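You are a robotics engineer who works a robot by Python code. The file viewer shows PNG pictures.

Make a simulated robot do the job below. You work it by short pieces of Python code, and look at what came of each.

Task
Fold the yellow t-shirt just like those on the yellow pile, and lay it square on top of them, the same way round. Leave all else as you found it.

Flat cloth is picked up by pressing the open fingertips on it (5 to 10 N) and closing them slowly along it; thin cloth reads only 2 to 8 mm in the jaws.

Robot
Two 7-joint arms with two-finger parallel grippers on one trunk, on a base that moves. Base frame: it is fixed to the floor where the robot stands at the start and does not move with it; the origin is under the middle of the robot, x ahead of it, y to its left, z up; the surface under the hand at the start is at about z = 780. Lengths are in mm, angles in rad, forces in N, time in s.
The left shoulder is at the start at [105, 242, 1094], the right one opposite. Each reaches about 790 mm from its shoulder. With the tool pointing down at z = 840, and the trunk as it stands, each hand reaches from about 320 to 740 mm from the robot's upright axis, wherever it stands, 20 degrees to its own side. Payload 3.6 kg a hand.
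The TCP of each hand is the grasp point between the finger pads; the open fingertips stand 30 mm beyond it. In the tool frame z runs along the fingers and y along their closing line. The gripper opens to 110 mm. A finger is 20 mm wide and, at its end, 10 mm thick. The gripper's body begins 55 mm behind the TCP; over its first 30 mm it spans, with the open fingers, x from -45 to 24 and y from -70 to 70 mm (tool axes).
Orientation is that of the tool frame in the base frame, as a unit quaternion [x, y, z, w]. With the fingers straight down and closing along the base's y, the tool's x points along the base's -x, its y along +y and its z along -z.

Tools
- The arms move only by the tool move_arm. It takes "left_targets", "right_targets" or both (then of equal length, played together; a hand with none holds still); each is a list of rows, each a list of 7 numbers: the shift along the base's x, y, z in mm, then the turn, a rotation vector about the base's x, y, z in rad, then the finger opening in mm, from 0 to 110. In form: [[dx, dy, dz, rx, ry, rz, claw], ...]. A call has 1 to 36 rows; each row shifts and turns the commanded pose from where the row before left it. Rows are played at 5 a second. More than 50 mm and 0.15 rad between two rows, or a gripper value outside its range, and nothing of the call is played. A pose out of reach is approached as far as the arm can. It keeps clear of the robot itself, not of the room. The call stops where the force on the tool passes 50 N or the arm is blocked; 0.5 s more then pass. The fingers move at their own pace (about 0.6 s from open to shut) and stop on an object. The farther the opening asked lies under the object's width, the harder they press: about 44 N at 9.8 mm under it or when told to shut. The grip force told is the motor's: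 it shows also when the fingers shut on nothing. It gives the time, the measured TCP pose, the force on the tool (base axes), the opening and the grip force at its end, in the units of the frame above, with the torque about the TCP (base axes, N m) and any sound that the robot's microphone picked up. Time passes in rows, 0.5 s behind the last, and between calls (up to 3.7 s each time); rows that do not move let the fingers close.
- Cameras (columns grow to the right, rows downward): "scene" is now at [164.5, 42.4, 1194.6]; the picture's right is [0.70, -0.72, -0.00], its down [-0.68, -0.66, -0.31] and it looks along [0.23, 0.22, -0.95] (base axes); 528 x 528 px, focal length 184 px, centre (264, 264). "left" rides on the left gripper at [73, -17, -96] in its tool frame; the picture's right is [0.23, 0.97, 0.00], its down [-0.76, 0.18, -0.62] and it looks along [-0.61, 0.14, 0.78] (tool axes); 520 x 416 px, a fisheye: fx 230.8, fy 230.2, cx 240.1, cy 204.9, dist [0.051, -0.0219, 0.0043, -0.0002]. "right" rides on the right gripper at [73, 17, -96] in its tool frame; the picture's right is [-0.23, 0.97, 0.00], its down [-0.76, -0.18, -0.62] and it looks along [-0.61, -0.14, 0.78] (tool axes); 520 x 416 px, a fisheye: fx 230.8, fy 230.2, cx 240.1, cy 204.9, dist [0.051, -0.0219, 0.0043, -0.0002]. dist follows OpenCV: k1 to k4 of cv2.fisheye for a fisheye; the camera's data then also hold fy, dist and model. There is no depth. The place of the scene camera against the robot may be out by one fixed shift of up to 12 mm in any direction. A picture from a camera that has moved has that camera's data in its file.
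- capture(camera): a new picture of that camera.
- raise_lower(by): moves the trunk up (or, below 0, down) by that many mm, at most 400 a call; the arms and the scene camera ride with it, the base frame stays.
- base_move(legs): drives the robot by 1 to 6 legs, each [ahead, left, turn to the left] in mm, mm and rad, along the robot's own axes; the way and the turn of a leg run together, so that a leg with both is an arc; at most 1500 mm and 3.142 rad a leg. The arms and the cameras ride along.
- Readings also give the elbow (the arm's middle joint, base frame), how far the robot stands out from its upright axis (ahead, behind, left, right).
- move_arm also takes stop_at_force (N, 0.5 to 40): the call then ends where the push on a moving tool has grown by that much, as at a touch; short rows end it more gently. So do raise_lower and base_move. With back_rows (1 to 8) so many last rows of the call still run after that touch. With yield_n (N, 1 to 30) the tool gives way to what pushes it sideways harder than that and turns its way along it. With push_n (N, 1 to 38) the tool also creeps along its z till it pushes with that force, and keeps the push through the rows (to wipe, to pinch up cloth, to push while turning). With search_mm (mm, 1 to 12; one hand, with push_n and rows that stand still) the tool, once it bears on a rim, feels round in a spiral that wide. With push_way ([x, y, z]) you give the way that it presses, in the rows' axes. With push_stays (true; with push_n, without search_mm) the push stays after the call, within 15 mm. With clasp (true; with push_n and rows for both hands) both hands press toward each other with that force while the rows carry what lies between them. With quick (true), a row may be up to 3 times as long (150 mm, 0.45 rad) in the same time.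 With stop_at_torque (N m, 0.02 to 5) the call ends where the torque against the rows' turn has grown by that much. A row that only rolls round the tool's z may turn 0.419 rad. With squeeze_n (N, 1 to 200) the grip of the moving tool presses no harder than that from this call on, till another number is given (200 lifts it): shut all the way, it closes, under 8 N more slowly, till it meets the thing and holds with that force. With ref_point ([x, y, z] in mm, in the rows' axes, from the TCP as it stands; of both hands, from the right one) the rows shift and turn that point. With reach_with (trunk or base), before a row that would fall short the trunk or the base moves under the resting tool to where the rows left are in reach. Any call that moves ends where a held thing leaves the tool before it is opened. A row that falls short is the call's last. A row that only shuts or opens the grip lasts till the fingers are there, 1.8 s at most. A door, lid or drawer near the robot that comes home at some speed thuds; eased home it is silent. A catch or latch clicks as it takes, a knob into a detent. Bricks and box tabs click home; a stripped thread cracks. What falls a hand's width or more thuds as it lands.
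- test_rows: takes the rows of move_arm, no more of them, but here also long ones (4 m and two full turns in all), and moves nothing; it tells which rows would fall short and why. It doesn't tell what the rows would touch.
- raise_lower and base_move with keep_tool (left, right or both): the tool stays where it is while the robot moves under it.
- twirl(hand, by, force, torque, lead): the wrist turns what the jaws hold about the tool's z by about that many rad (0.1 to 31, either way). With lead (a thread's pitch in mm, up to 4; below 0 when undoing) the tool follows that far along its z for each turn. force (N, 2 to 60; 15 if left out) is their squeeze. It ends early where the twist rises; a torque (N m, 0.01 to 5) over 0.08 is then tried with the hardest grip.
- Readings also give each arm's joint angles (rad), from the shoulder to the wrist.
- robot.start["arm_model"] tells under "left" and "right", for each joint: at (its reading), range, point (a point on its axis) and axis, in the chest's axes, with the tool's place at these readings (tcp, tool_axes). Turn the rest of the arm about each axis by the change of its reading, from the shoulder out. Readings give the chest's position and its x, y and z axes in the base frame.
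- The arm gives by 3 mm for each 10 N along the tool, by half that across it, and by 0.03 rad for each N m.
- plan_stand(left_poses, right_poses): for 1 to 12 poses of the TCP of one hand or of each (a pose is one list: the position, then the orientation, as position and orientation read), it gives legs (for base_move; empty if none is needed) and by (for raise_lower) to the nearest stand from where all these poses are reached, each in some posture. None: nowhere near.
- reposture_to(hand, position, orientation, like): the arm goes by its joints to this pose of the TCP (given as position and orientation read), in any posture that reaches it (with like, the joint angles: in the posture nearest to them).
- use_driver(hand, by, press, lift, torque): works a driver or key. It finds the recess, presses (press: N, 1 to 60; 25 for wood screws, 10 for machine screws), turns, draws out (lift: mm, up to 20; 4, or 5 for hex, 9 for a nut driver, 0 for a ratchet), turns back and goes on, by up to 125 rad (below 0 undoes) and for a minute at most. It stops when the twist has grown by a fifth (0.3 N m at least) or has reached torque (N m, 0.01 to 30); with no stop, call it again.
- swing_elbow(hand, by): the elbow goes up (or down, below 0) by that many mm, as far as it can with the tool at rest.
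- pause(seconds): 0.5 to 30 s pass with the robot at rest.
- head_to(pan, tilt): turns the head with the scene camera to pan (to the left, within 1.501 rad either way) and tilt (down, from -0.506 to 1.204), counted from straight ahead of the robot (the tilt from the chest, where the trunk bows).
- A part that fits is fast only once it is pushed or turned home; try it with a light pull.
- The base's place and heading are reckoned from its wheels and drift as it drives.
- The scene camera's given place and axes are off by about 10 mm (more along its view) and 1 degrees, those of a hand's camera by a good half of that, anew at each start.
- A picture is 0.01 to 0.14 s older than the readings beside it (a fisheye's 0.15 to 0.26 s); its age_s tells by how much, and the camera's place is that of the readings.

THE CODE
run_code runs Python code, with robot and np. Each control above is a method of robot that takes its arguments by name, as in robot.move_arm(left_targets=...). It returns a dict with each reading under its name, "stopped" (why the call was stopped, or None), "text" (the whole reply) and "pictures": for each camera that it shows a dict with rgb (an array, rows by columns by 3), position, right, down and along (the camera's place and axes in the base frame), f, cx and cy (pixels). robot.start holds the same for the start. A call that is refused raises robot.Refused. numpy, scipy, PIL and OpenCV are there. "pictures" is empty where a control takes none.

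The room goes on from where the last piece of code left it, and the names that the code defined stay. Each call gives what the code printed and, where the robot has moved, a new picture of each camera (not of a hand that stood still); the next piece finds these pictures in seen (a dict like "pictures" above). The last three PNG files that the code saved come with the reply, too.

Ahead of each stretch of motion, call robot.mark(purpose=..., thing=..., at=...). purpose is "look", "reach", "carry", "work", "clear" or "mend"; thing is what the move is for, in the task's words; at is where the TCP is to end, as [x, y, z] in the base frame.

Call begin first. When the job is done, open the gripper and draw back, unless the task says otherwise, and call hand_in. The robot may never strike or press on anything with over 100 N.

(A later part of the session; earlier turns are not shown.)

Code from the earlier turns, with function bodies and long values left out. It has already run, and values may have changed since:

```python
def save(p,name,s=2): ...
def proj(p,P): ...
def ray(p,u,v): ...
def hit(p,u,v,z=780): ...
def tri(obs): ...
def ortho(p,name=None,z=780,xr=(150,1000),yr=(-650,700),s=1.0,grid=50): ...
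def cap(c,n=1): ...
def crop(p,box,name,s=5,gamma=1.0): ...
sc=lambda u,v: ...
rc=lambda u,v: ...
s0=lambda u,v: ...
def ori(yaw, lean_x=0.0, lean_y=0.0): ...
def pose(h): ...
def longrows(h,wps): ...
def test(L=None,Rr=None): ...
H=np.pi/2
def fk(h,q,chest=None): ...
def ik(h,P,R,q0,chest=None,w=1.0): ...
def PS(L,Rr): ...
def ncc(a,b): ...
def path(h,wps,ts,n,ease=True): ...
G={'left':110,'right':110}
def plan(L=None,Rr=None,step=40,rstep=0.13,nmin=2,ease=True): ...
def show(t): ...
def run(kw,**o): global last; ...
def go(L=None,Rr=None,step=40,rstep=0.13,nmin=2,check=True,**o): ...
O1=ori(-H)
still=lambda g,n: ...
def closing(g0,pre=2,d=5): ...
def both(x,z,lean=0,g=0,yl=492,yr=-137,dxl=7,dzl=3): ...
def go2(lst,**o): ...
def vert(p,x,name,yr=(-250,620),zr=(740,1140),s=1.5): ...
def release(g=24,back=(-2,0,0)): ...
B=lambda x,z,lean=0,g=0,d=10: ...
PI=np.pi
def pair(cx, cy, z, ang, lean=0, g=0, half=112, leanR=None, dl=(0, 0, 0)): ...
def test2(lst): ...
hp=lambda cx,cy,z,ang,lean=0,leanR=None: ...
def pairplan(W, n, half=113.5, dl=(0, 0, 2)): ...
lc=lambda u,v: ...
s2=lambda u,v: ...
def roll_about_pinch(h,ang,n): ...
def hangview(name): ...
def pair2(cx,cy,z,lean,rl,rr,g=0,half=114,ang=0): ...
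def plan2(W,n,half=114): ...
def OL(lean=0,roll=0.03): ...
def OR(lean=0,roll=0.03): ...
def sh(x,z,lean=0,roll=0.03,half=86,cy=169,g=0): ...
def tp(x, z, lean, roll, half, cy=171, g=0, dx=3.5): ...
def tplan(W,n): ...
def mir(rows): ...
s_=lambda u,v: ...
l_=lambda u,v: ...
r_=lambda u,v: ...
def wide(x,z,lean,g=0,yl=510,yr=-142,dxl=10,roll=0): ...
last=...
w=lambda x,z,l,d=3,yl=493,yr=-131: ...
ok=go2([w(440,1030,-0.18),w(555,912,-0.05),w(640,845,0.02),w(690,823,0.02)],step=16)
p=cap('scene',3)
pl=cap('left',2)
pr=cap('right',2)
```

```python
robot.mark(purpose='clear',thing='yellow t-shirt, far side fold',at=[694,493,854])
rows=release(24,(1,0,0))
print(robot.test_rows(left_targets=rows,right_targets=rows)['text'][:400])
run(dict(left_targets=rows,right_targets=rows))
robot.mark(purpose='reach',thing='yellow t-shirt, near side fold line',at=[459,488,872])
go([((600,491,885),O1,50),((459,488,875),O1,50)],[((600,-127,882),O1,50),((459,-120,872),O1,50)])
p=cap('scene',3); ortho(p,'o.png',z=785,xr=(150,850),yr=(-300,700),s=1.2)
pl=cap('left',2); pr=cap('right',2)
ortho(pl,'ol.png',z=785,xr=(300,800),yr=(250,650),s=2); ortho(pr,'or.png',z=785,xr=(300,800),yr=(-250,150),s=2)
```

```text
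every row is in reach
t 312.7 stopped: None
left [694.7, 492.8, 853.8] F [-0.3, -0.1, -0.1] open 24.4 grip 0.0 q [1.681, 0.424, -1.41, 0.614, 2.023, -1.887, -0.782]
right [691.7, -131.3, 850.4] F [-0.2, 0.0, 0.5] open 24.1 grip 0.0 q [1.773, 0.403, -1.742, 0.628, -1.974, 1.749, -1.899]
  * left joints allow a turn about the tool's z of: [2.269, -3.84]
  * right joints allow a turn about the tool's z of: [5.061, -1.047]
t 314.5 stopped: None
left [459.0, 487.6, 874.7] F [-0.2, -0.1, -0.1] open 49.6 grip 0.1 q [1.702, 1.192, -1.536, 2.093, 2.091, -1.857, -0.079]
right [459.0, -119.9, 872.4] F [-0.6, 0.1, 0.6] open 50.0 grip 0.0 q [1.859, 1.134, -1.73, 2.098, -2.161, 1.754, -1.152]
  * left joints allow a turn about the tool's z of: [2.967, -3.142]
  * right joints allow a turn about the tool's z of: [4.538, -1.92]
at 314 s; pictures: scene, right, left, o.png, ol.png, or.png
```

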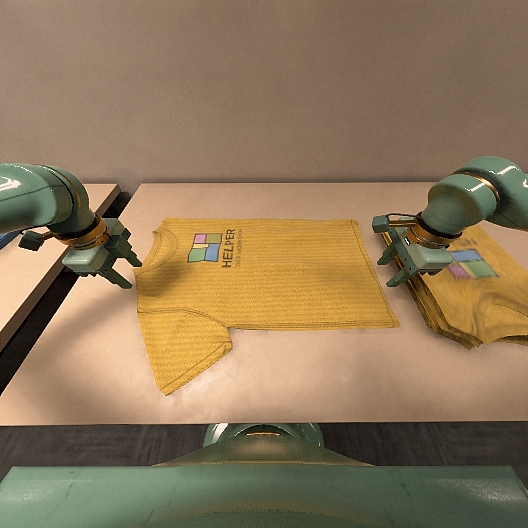

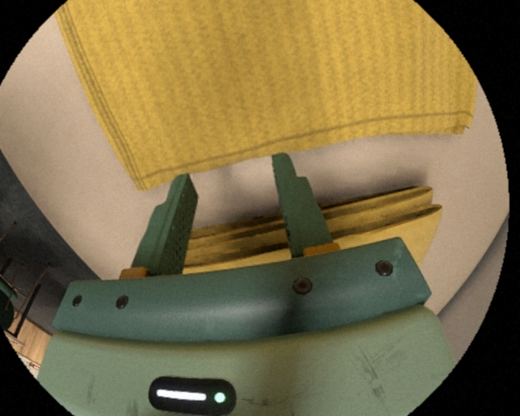

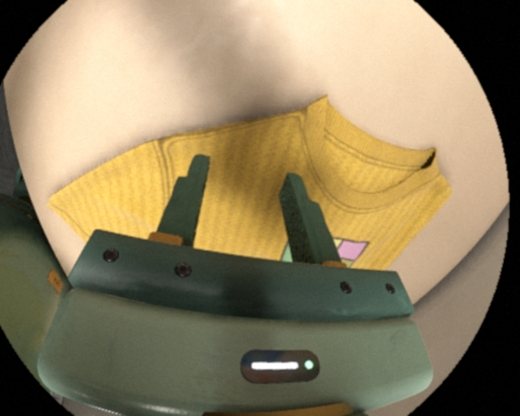

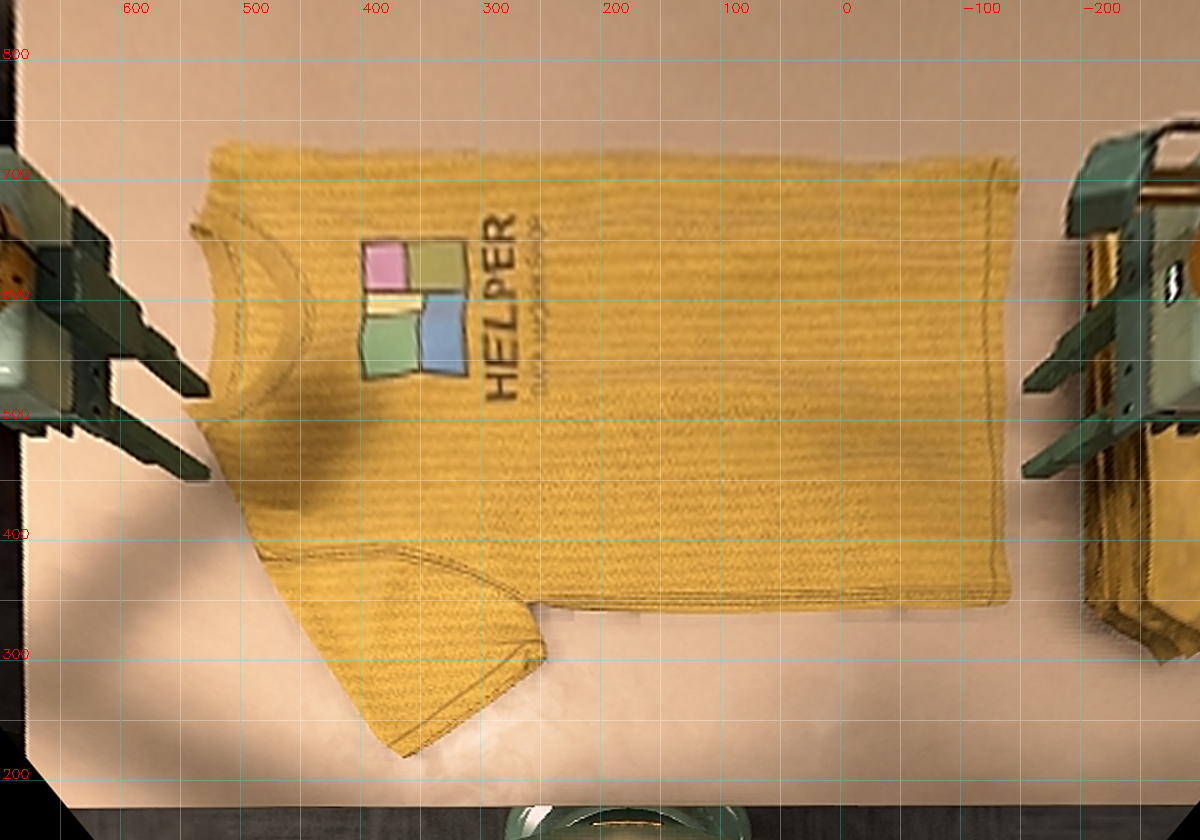

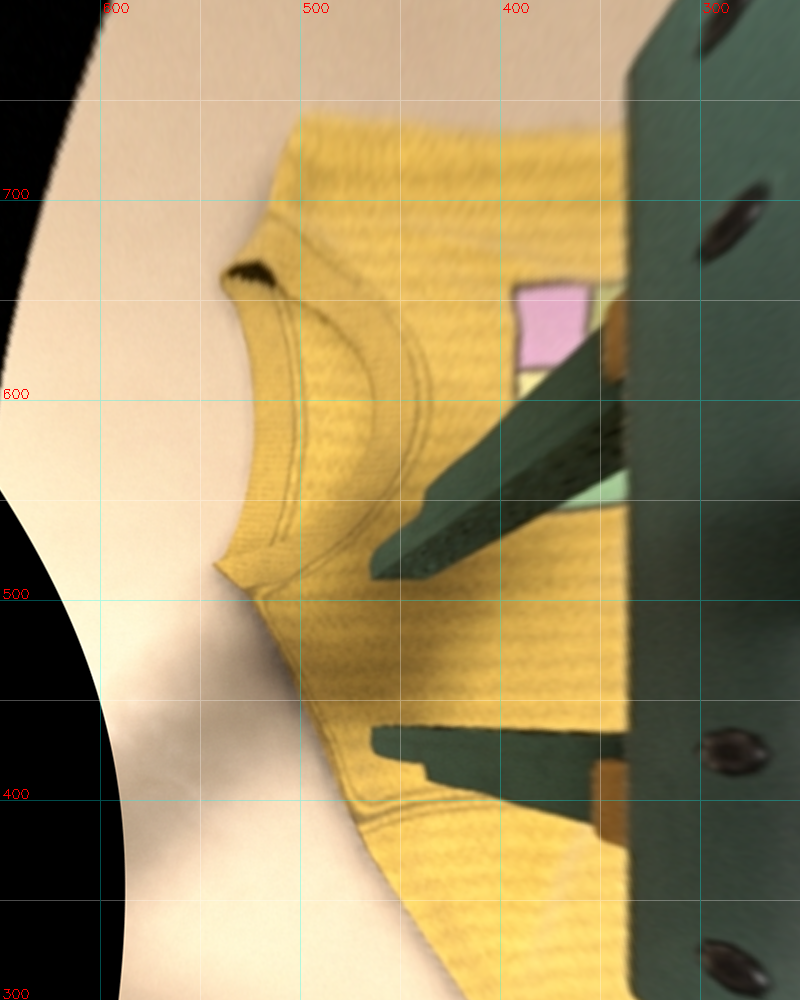

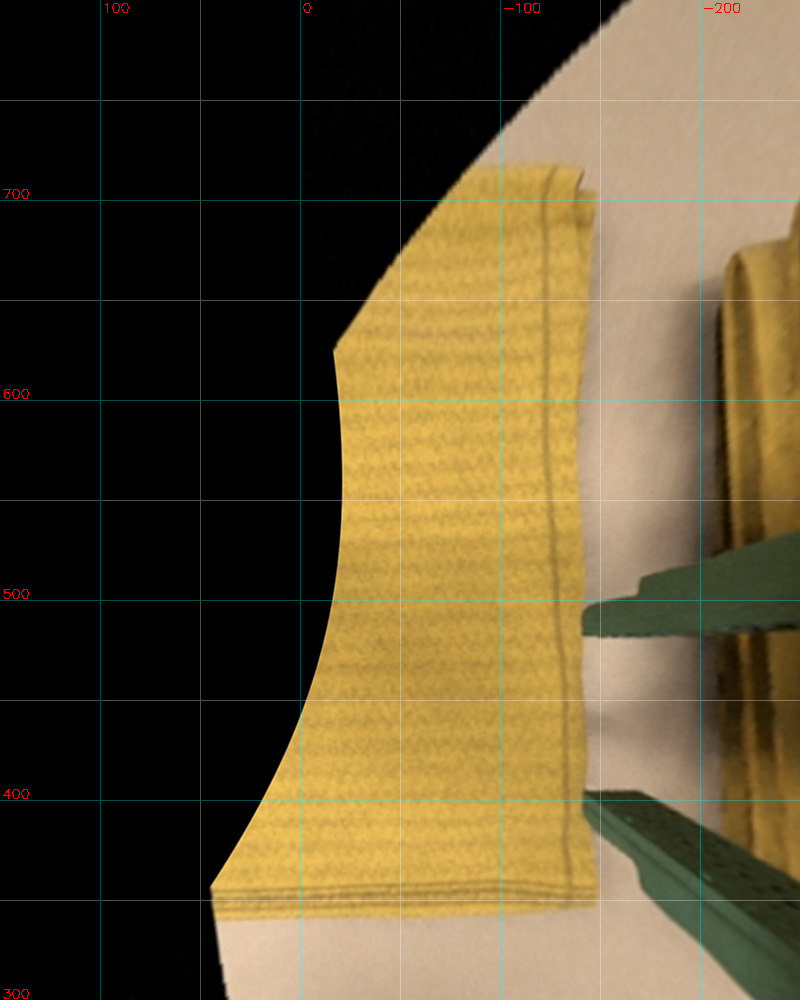

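```python
robot.mark(purpose='reach',thing='yellow t-shirt, near side fold line',at=[458,484,813])
go([((458,484,819),O1,50)],[((451,-122,816),O1,50)],step=25)
run(dict(left_targets=still(50,6),right_targets=still(50,6)),push_n=7)
rows=[[0,0,0,0,0,0,g] for g in (42,34,26,18,10,0)]
run(dict(left_targets=rows,right_targets=rows),push_n=7)
```

```text
t 315.5 stopped: None
left [457.3, 484.2, 818.9] F [-0.6, -0.1, -0.3] open 49.6 grip 0.0 q [1.56, 1.164, -1.557, 2.061, 1.908, -1.717, -0.133]
right [450.8, -121.8, 816.1] F [-0.1, 0.1, 0.7] open 50.0 grip 0.1 q [1.723, 1.127, -1.763, 2.08, -2.22, 1.62, -1.087]
  * left joints allow a turn about the tool's z of: [2.967, -3.142]
  * right joints allow a turn about the tool's z of: [4.538, -2.094]
t 316.9 stopped: None
left [457.7, 484.2, 813.4] F [0.4, -0.2, 5.6] open 49.6 grip 0.0 q [1.545, 1.161, -1.559, 2.056, 1.881, -1.698, -0.133]
right [450.1, -121.7, 810.4] F [-0.8, 0.1, 6.8] open 50.0 grip 0.0 q [1.707, 1.126, -1.766, 2.077, -2.229, 1.602, -1.079]
  * left joints allow a turn about the tool's z of: [2.793, -3.142]
  * right joints allow a turn about the tool's z of: [4.538, -2.094]
t 329.8 stopped: None
left [457.5, 484.4, 813.5] F [0.6, 0.0, 6.4] open 4.1 grip 16.6 q [1.539, 1.162, -1.552, 2.056, 1.885, -1.702, -0.14]
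right [450.3, -121.3, 810.5] F [-0.1, -0.1, 6.8] open 4.1 grip 43.9 q [1.707, 1.124, -1.765, 2.079, -2.234, 1.606, -1.077]
  * left joints allow a turn about the tool's z of: [2.793, -3.142]
  * right joints allow a turn about the tool's z of: [4.538, -2.094]
at 330 s; pictures: scene, right, left
```

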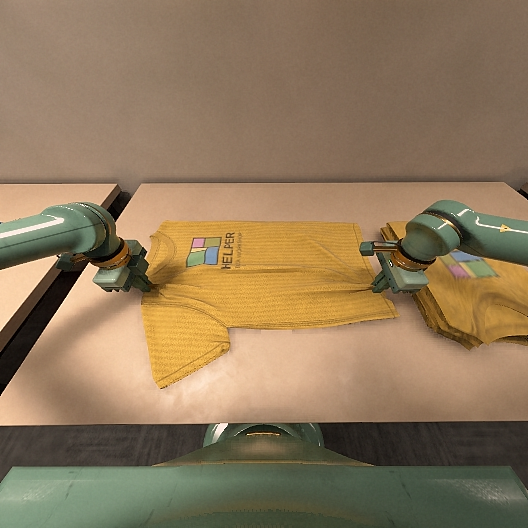

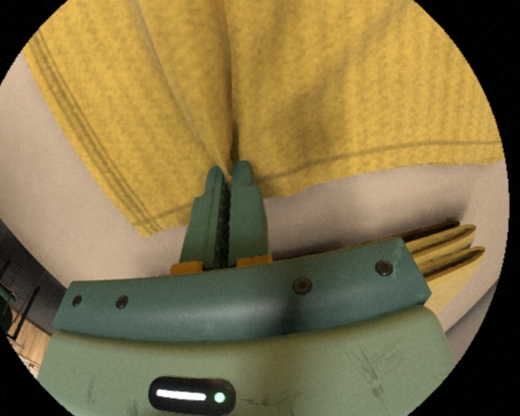

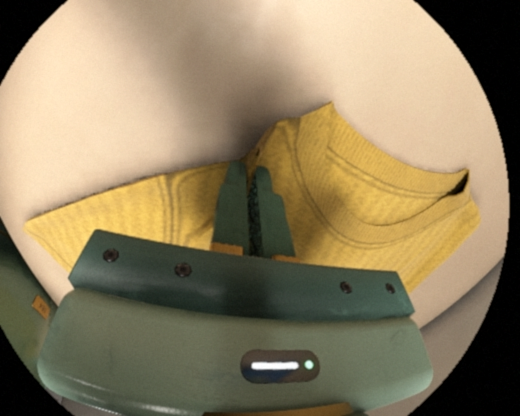

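```python
p=cap('scene',3); ortho(p,'o.png',z=785,xr=(150,850),yr=(-300,700),s=1.2)
pl=cap('left',2); pr=cap('right',2)
ortho(pl,'ol.png',z=785,xr=(300,800),yr=(250,650),s=2); ortho(pr,'or.png',z=785,xr=(300,800),yr=(-250,150),s=2)
```

```text
at 330 s; pictures: o.png, ol.png, or.png
```

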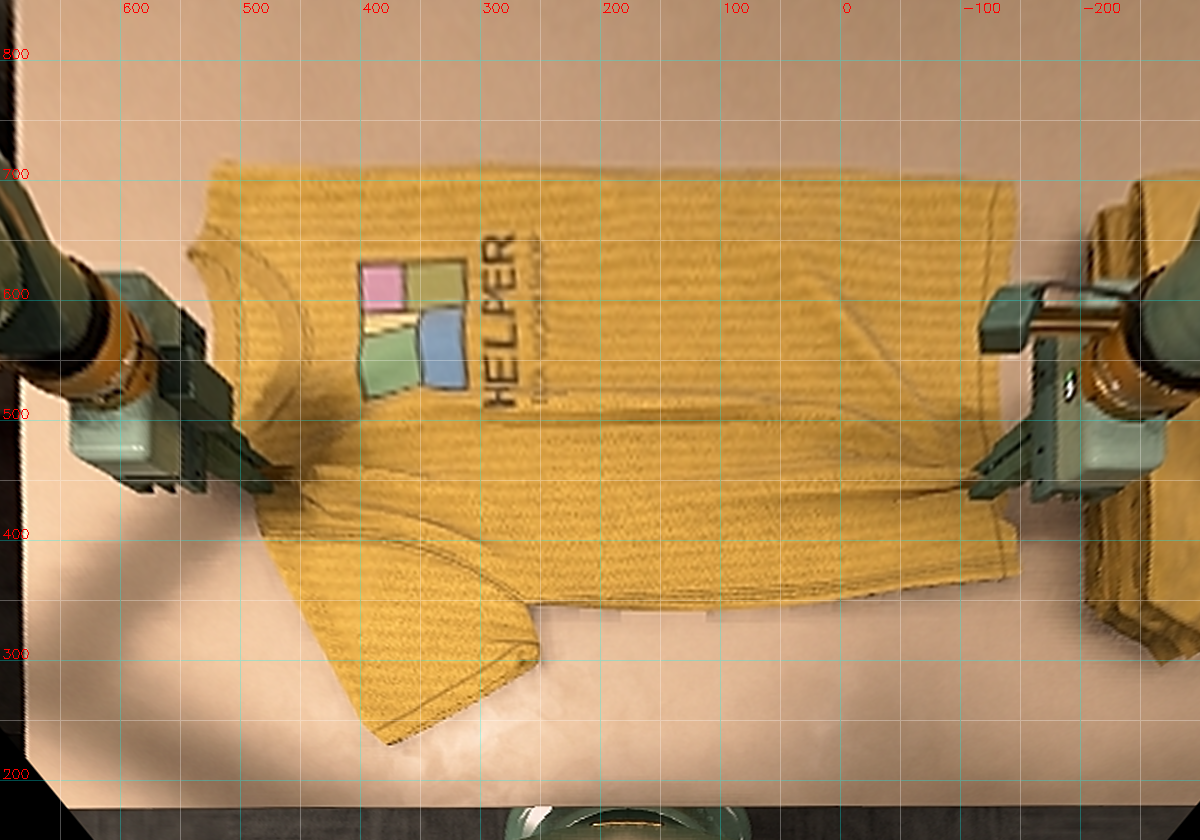

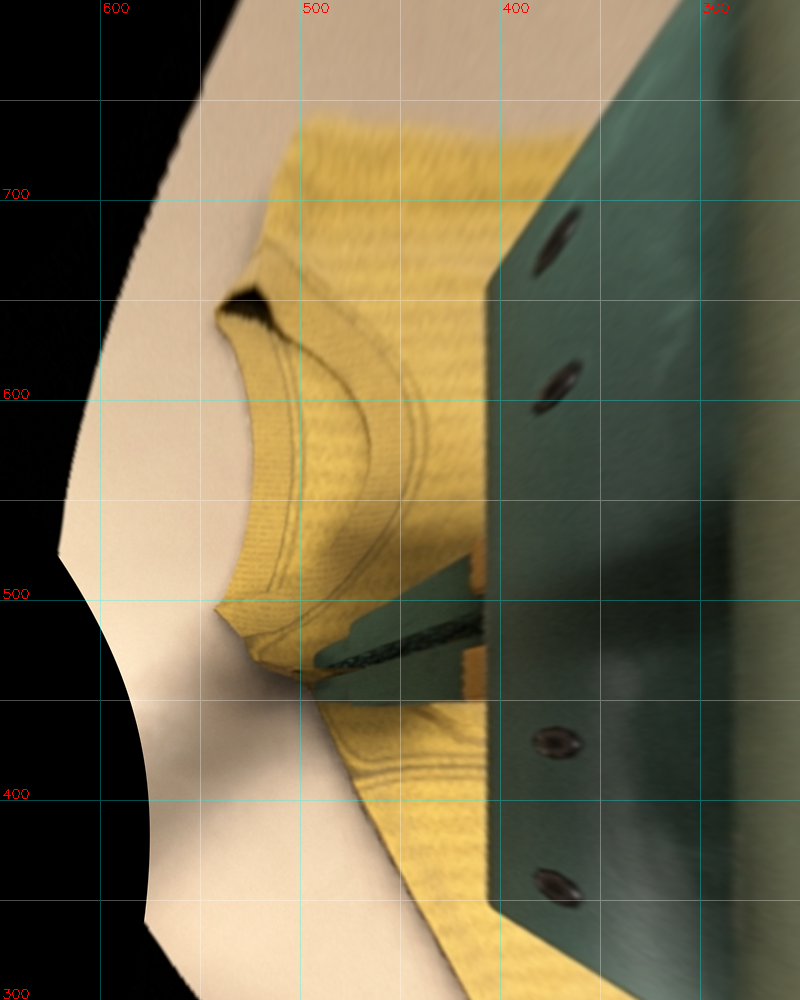

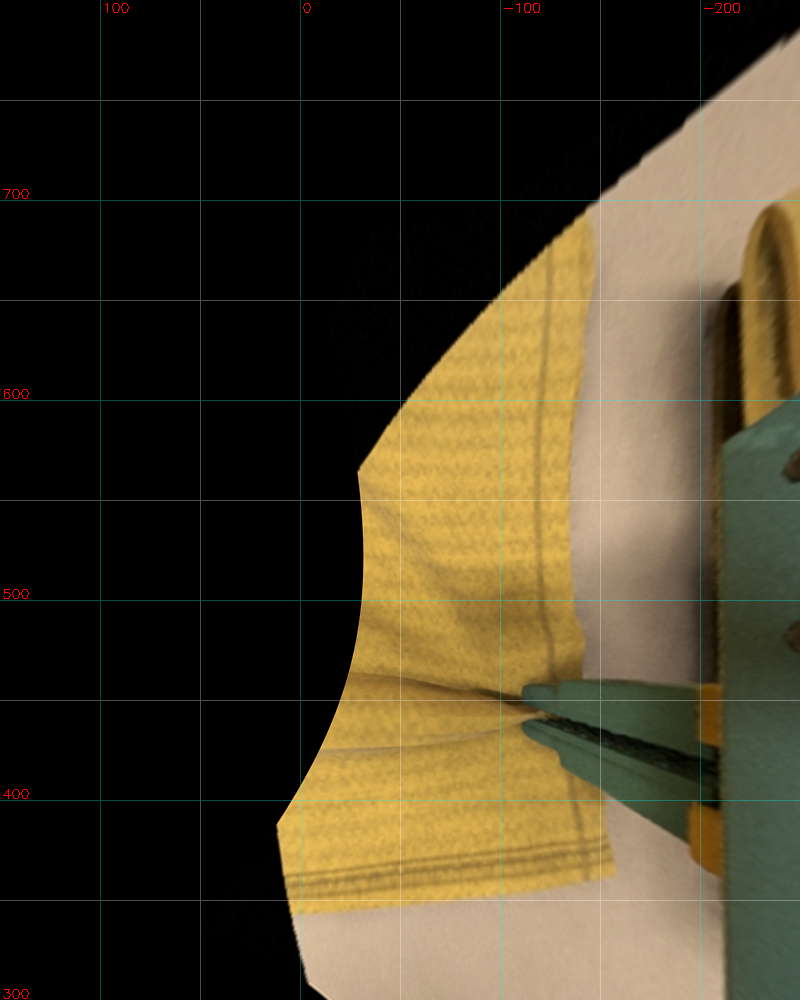

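```python
W=[wide(478,862,-0.03,0,486,-124,8),wide(585,975,-0.14,0,488,-126,9),wide(680,1054,-0.26,0,489,-127,10)]
print(test2(W))
robot.mark(purpose='work',thing='yellow t-shirt, fold near side under',at=[690,489,1057])
go2(W,step=24)
p=cap('scene',3); save(p,'s.png',2)
pl=cap('left',2); pr=cap('right',2); save(pl,'l.png',2); save(pr,'r.png',2)
```

```text
every row is in reach
t 333.4 stopped: None
left [690.6, 489.2, 1054.1] F [-0.4, -1.0, -1.1] open 4.1 grip 15.8 q [1.969, 0.621, -1.333, 1.033, 2.107, -2.068, -0.473]
right [680.1, -127.1, 1050.3] F [-0.3, 0.8, 0.2] open 4.1 grip 43.5 q [2.121, 0.635, -1.653, 1.101, -2.101, 1.871, -1.707]
  * left joints allow a turn about the tool's z of: [2.618, -3.665]
  * right joints allow a turn about the tool's z of: [4.887, -1.222]
at 338 s; pictures: scene, right, left, s.png, l.png, r.png
```

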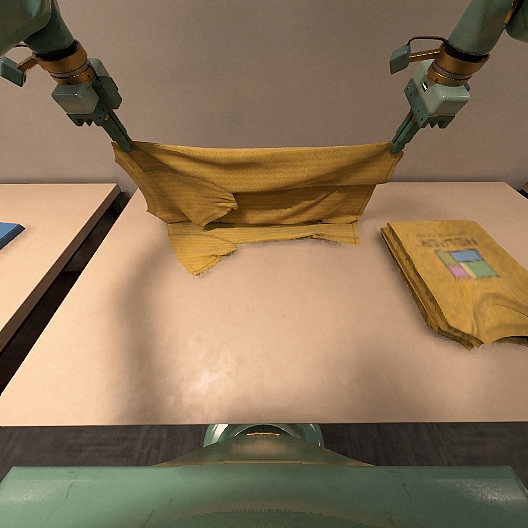

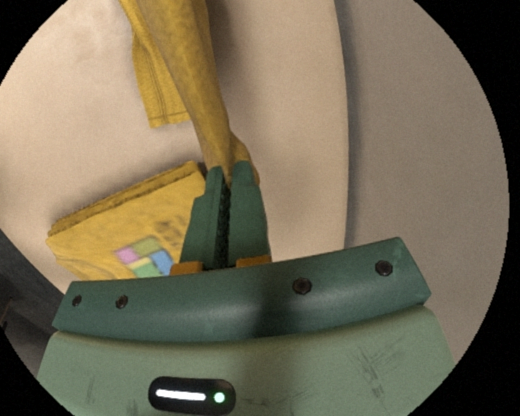

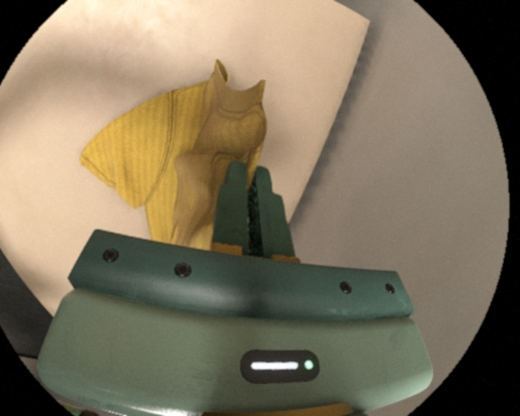

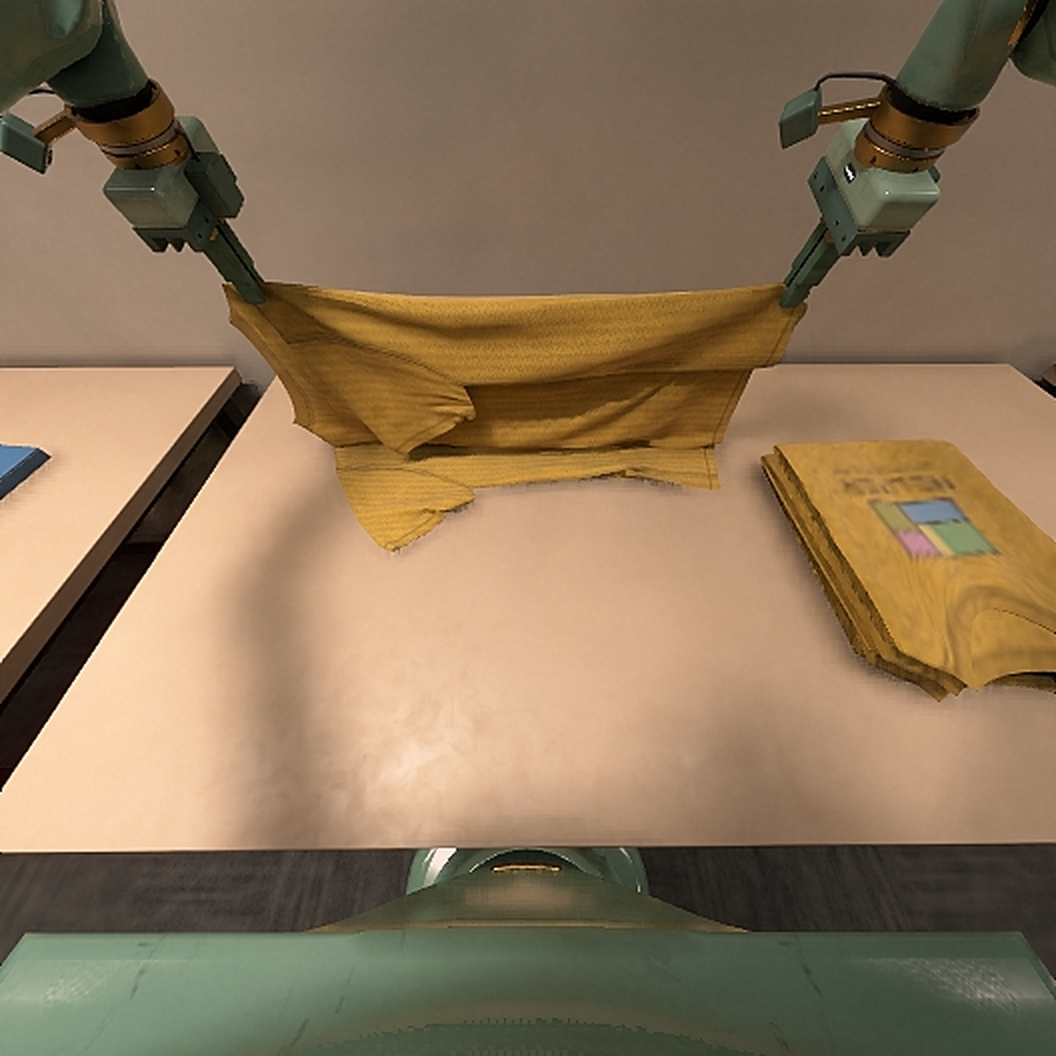

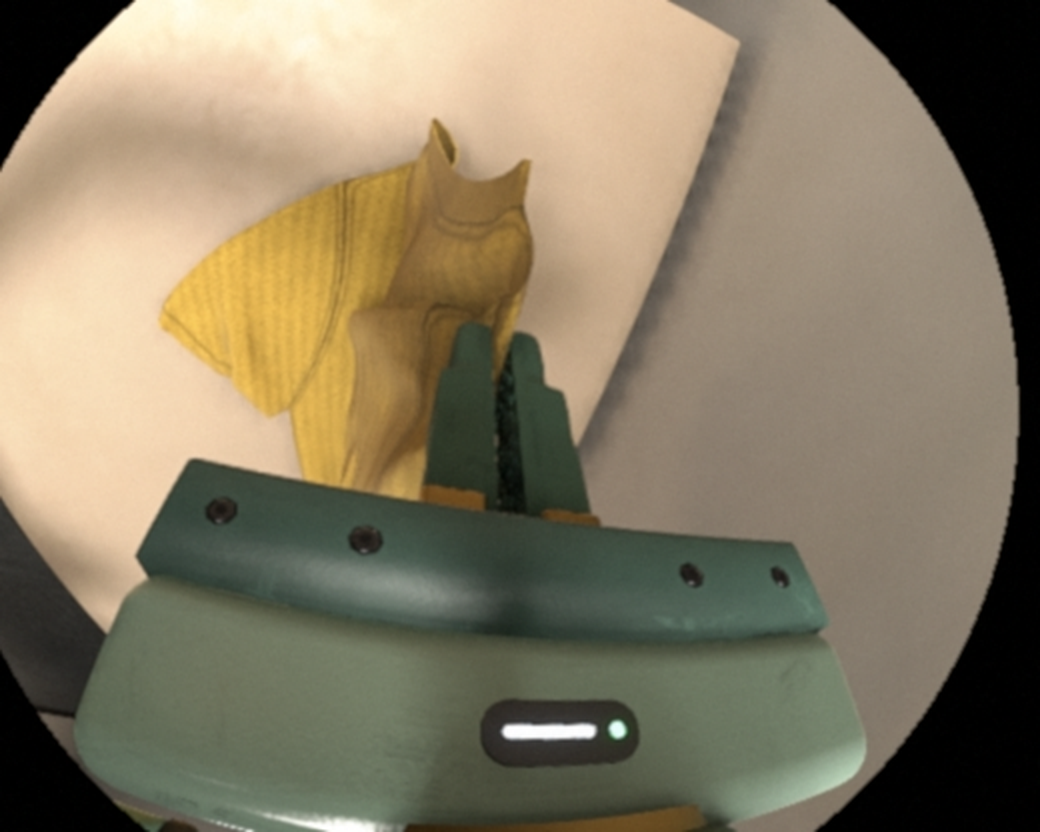

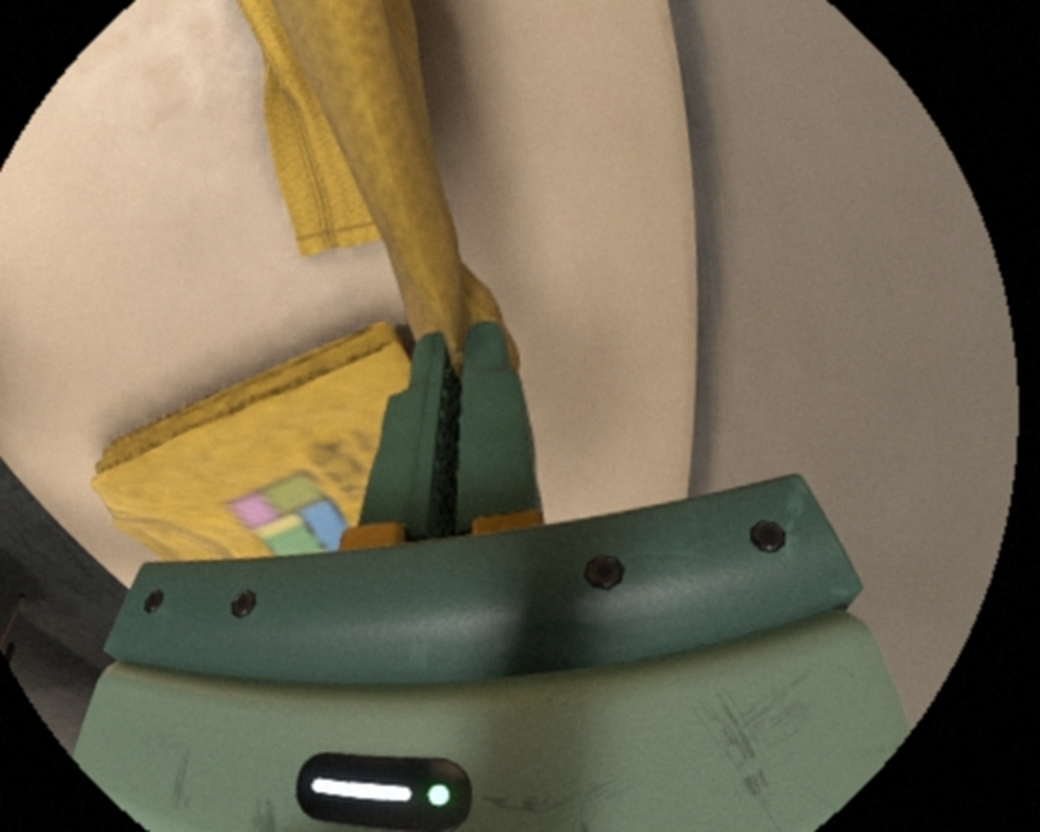

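```python
ortho(p,'o.png',z=785,xr=(350,850),yr=(-300,700),s=1.2)
ortho(pl,'ol.png',z=785,xr=(400,800),yr=(200,650),s=2)
# sleeve tip: scene (405,455)/2 ; left cam (352,315)/2
print(tri([(p,405/2,454/2),(pl,352/2,314/2)]))
print(tri([(p,392/2,551/2),(pl,162/2,318/2)]))
crop(p,(100,130,420,290),'c.png',4,0.8)
```

```text
(array([671.96620241, 373.82093064, 795.08027423]), [3.0525079078385087, 3.0525815039549937])
(array([498.31534518, 359.28548746, 778.12142235]), [7.982079313501091, 7.982041376356901])
at 338 s; pictures: o.png, ol.png, c.png
```

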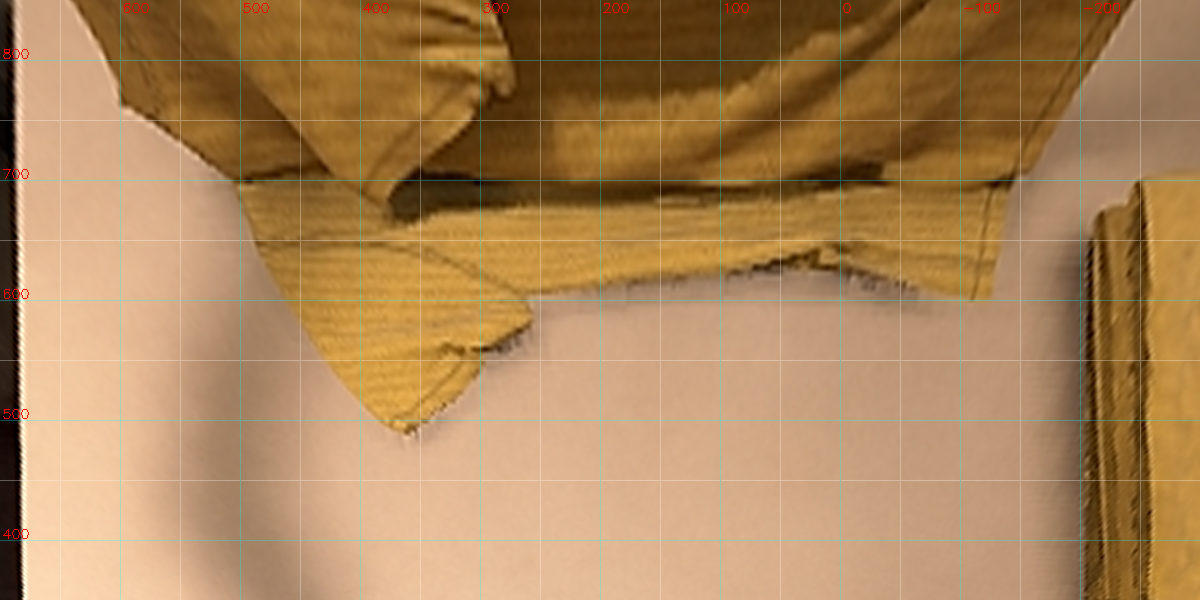

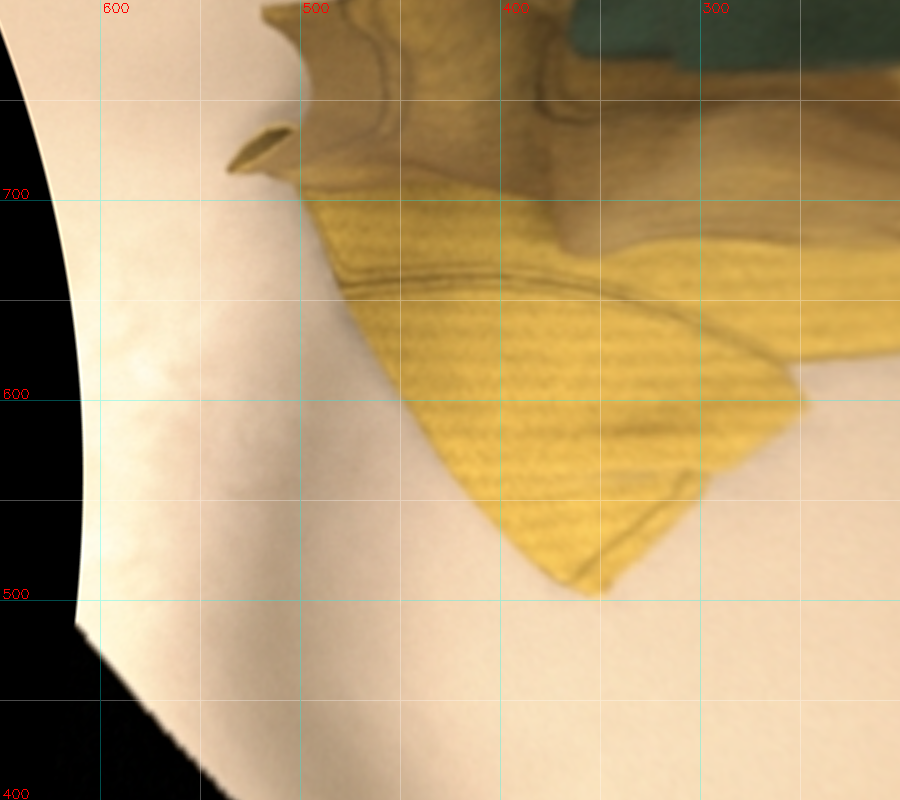

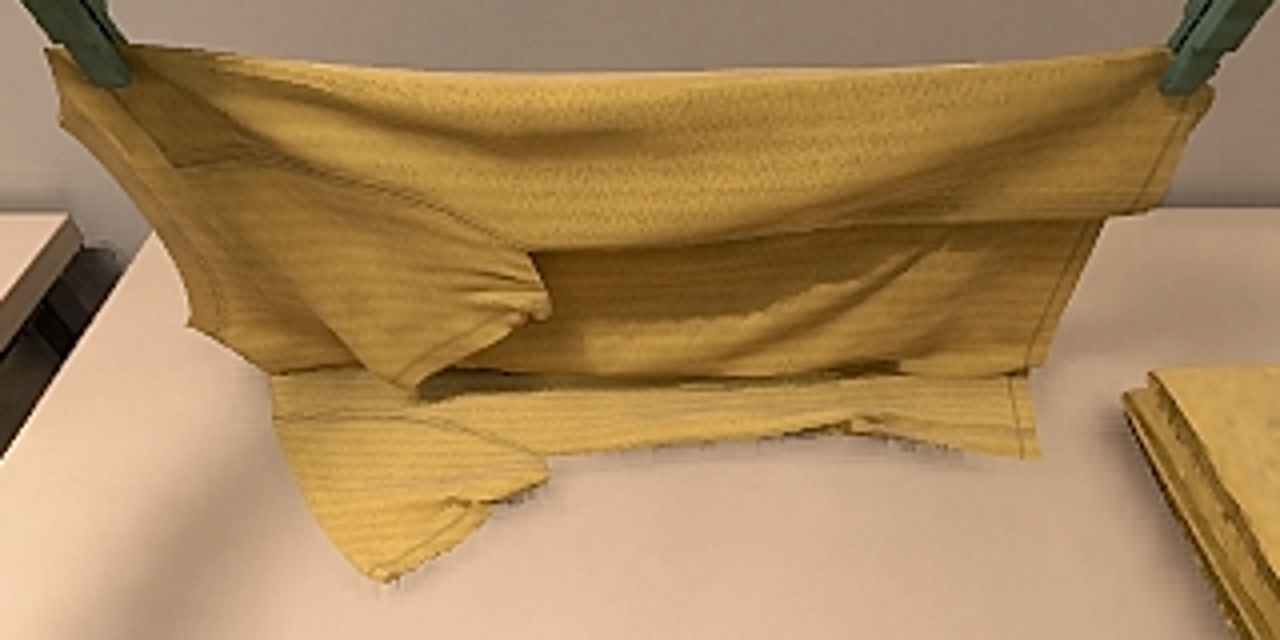

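```python
W=[wide(585,955,-0.24,0,489,-127,10),wide(500,866,-0.22,0,489,-127,10),wide(452,823,-0.2,0,489,-127,10)]
print(test2(W))
robot.mark(purpose='work',thing='yellow t-shirt, fold near side under',at=[462,489,826])
go2(W,step=20)
p=cap('scene',3); ortho(p,'o.png',z=787,xr=(250,850),yr=(-300,700),s=1.2)
pl=cap('left',2); pr=cap('right',2)
ortho(pl,'ol.png',z=787,xr=(300,800),yr=(250,650),s=2); ortho(pr,'or.png',z=787,xr=(300,800),yr=(-250,150),s=2)
```

```text
every row is in reach
t 347.5 stopped: None
left [461.5, 488.8, 826.1] F [-0.3, -0.4, -0.3] open 4.1 grip 16.3 q [1.484, 1.253, -1.489, 2.194, 1.653, -1.59, -0.108]
right [452.3, -127.8, 822.9] F [0.1, 0.8, 0.6] open 4.1 grip 44.3 q [1.665, 1.234, -1.712, 2.224, -2.4, 1.508, -0.96]
  * left joints allow a turn about the tool's z of: [2.793, -2.967]
  * right joints allow a turn about the tool's z of: [4.363, -2.269]
at 348 s; pictures: scene, right, left, o.png, ol.png, or.png
```

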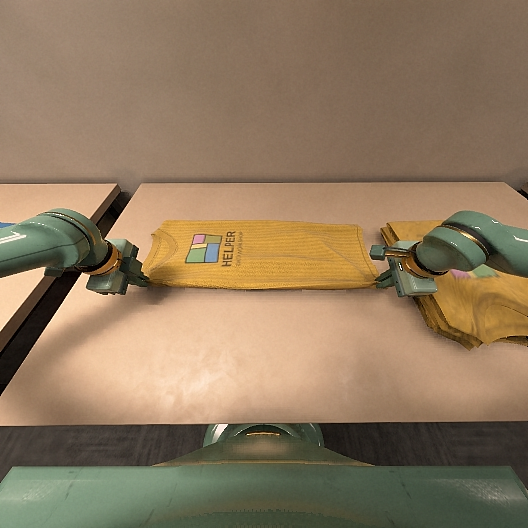

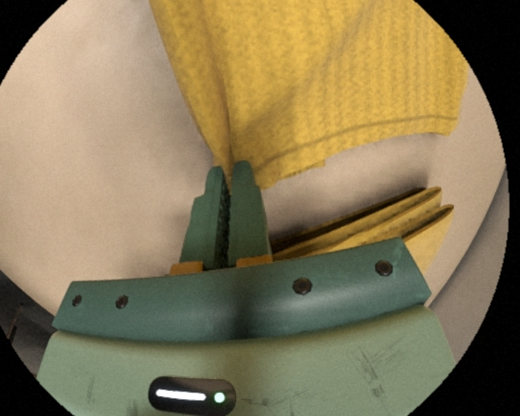

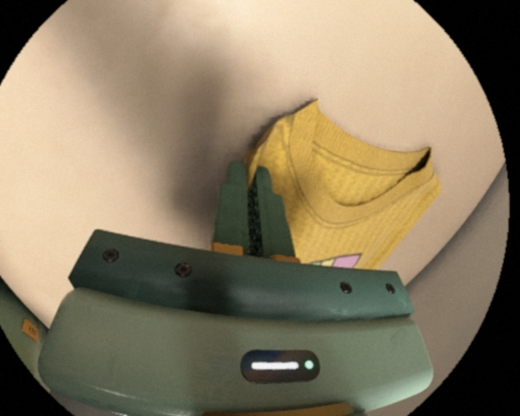

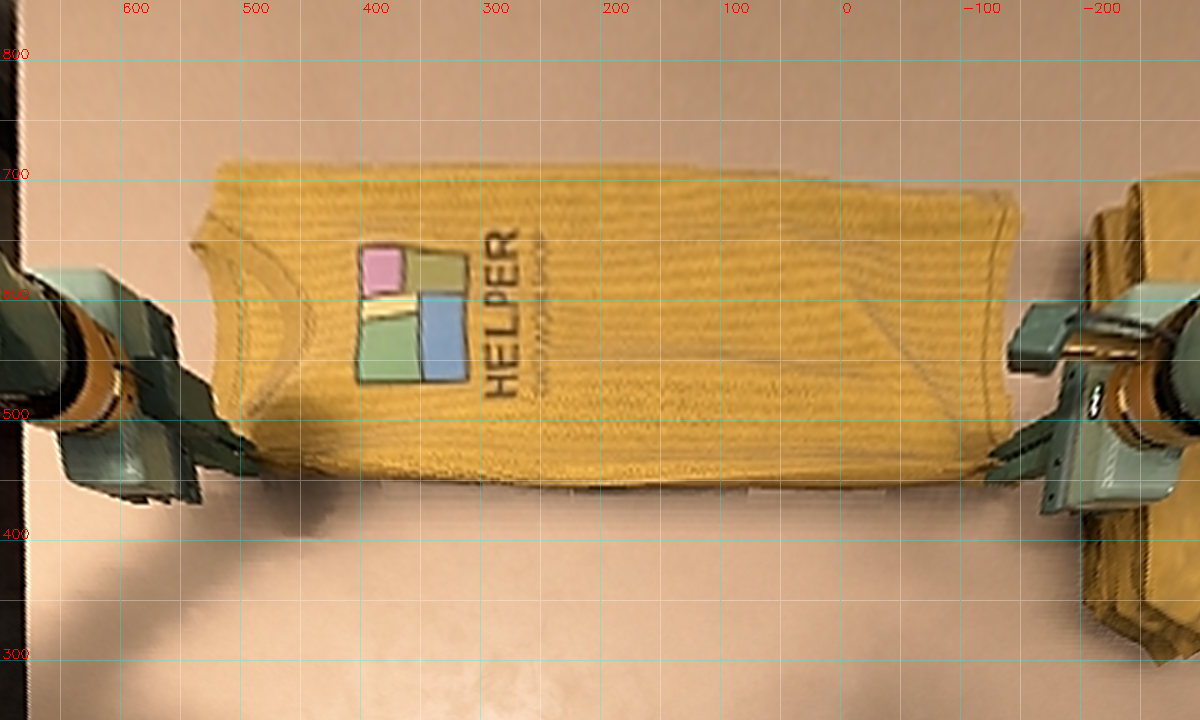

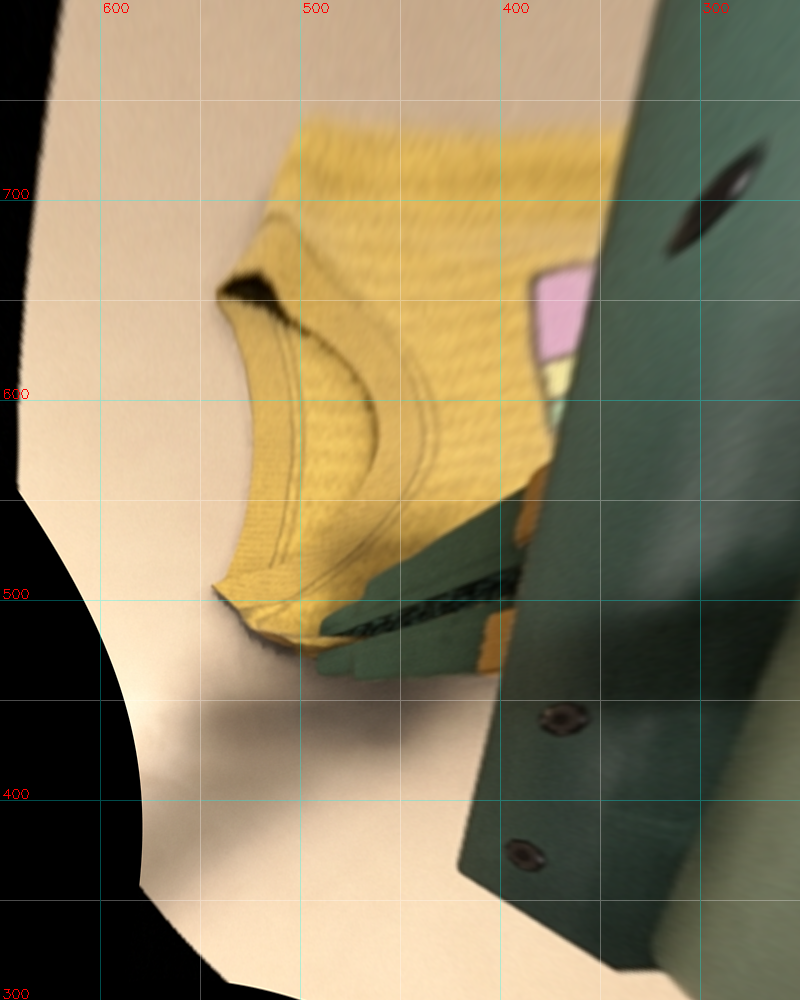

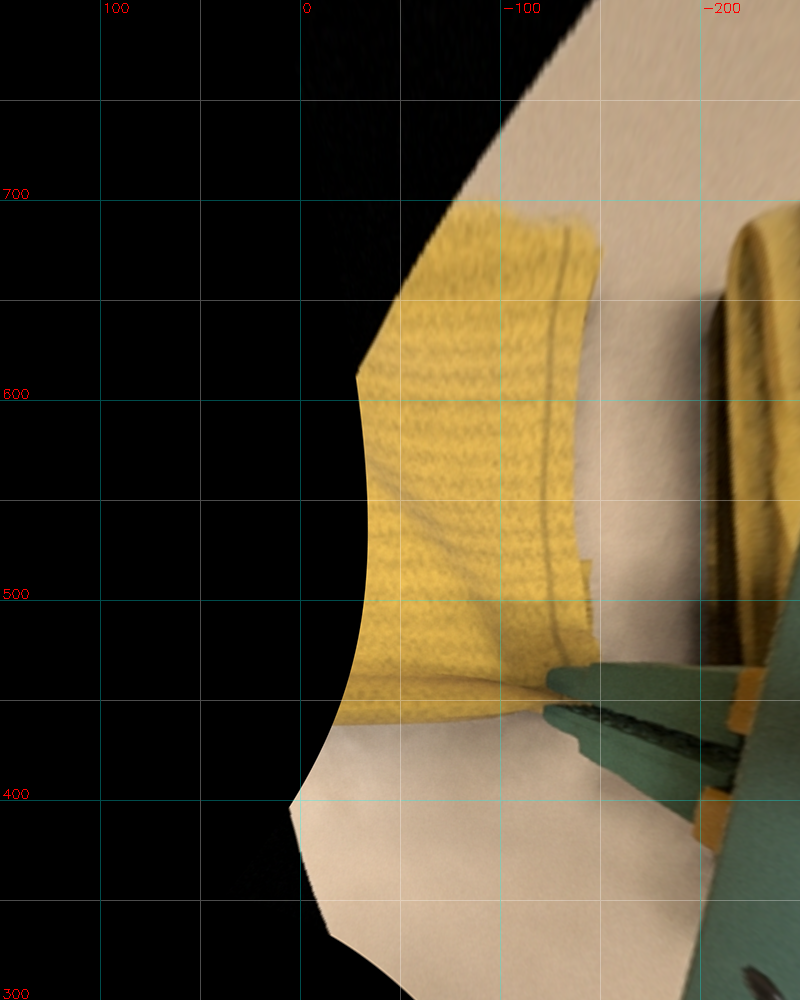

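```python
print(last['text'])
def tt(xl,xr,y,ll,lr,yawr=-PI,z=815):
    L=[((480,470,900),ori(-H,0),40),((xl,330,900),ori(-2.4,ll),60),((xl,y,880),ori(-PI,ll),60),((xl,y,z),ori(-PI,ll),60)]
    Rr=[((470,-110,900),ori(-H,0),40),((xr-20,40,900),ori((yawr-H)/2,lr),60),((xr,y,880),ori(yawr,lr),60),((xr,y,z),ori(yawr,lr),60)]
    return robot.test_rows(left_targets=longrows('left',L),right_targets=longrows('right',Rr))['text']
for ll,lr,yr in [(0,0,-PI),(0,-0.2,-PI),(0,-0.3,-PI),(0,-0.45,-PI),(0,0,0),(0,-0.2,0)]:
    print(ll,lr,yr,tt(649,520,190,ll,lr,yr)[:600]); print()
```

```text
clock: 347.5
left_position: [461.5, 488.8, 826.1]
left_orientation: [0.702, 0.705, 0.072, 0.07]
left_ft_force: [-0.3, -0.4, -0.3]
left_moment: [-0.01, -0.04, -0.02]
left_opening: 4.1
left_gripper_force: 16.3
left_joint angles: [1.484, 1.253, -1.489, 2.194, 1.653, -1.59, -0.108]
left_elbow: [235.1, 704.0, 1054.9]
right_position: [452.3, -127.8, 822.9]
right_orientation: [0.704, 0.703, 0.073, 0.07]
right_ft_force: [0.1, 0.8, 0.6]
right_moment: [0.0, 0.04, -0.01]
right_opening: 4.1
right_gripper_force: 44.3
right_joint angles: [1.665, 1.234, -1.712, 2.224, -2.4, 1.508, -0.96]
right_elbow: [239.0, -352.0, 1070.0]
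left joints allow a turn about the tool's z of: [2.793, -2.967]
right joints allow a turn about the tool's z of: [4.363, -2.269]
trunk travel left (down, up): [-211.0, 552.0]
robot x, y, heading: [7.3, 178.2, -0.008]
stands out: [490.0, 280.0, 600.0, 600.0]
chest position: [94.9, 175.9, 1097.8]
chest axes: [[0.971, -0.0052, -0.2391], [0.0053, 1.0, 0.0], [0.2391, -0.0013, 0.971]]
head pan, tilt: [0.002, 0.949]
0 0 -3.141592653589793 every row is in reach

0 -0.2 -3.141592653589793 every row is in reach

0 -0.3 -3.141592653589793 every row is in reach

0 -0.45 -3.141592653589793 every row is in reach

0 0 0 every row is in reach

0 -0.2 0 every row is in reach
at 348 s; pictures: scene
```

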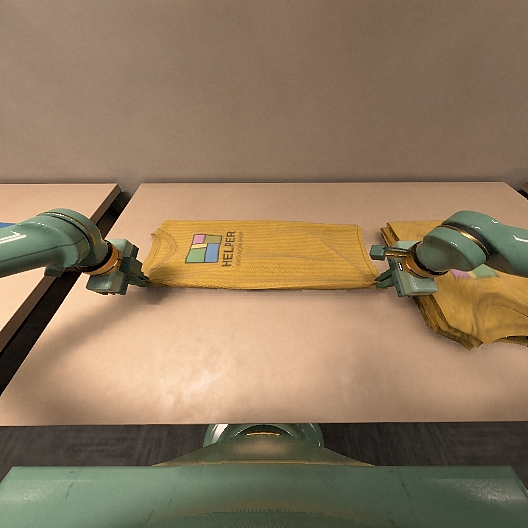

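```python
for xr in (640,600,570,550,535):
    print(xr,tt(649,xr,190,0,0,-PI)[:500]); print()
print(robot.start['arm_model']['right'])
```

```text
640 left hand would fall short: row 3 (row 3: the arm would meet the other arm; short by 37.0 mm and 0.192 rad; another posture of the arm reaches the last pose; with reach_with the robot looks for a place from which the rows are in reach)
right hand would fall short: row 3 (row 3: the arm would meet the other arm; short by 50.0 mm and 0.262 rad; another posture of the arm reaches the last pose; with reach_with the robot looks for a place from which the rows are in reach)

600 left hand would fall short: row 3 (row 3: the arm would meet the other arm; short by 37.0 mm and 0.192 rad; another posture of the arm reaches the last pose; with reach_with the robot looks for a place from which the rows are in reach)
right hand would fall short: row 3 (row 3: the arm would meet the other arm; short by 48.0 mm and 0.262 rad; another posture of the arm reaches the last pose; with reach_with the robot looks for a place from which the rows are in reach)

570 left hand would fall short: row 3, 4 (row 3: the arm would meet the other arm; short by 13.0 mm and 0.07 rad; another posture of the arm reaches the last pose; with reach_with the robot looks for a place from which the rows are in reach)
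right hand would fall short: row 3, 4 (row 3: the arm would meet the other arm; short by 24.0 mm and 0.122 rad; another posture of the arm reaches the last pose; with reach_with the robot looks for a place from which the rows are in reach)

550 every row is in reach

535 every row is in reach

{'at': [2.01394, 0.36128, -1.34687, 2.17922, -1.96018, 2.10015, -2.00643], 'range': [[-1.15192, 2.96706], [-0.40143, 2.56563], [-2.56563, 2.56563], [0.03491, 2.51327], [-2.86234, 2.86234], [-2.86234, 2.86234], [-3.00197, 3.00197]], 'point': [[19.3, -173.8, 0.1], [19.3, -241.9, 0.1], [98.4, -275.0, 37.7], [289.2, -325.6, 135.6], [284.9, -231.2, 156.2], [225.0, -45.1, 167.3], [238.1, -45.1, 113.9]], 'axis': [[0.0, -1.0, -0.0001], [0.4293, 0.0001, -0.9032], [0.8449, -0.3535, 0.4015], [-0.4895, -0.2079, 0.8469], [-0.3057, 0.9504, 0.0566], [-0.6463, 0.3585, -0.6736], [0.238, -0.0008, -0.9713]], 'slides': [False, False, False, False, False, False, False], 'tcp': [270.2, -45.2, -17.3], 'tool_axes': [[-0.9712, -0.0083, -0.238], [-0.0078, 1.0, -0.0028], [0.238, -0.0008, -0.9713]]}
at 348 s; pictures: scene
```

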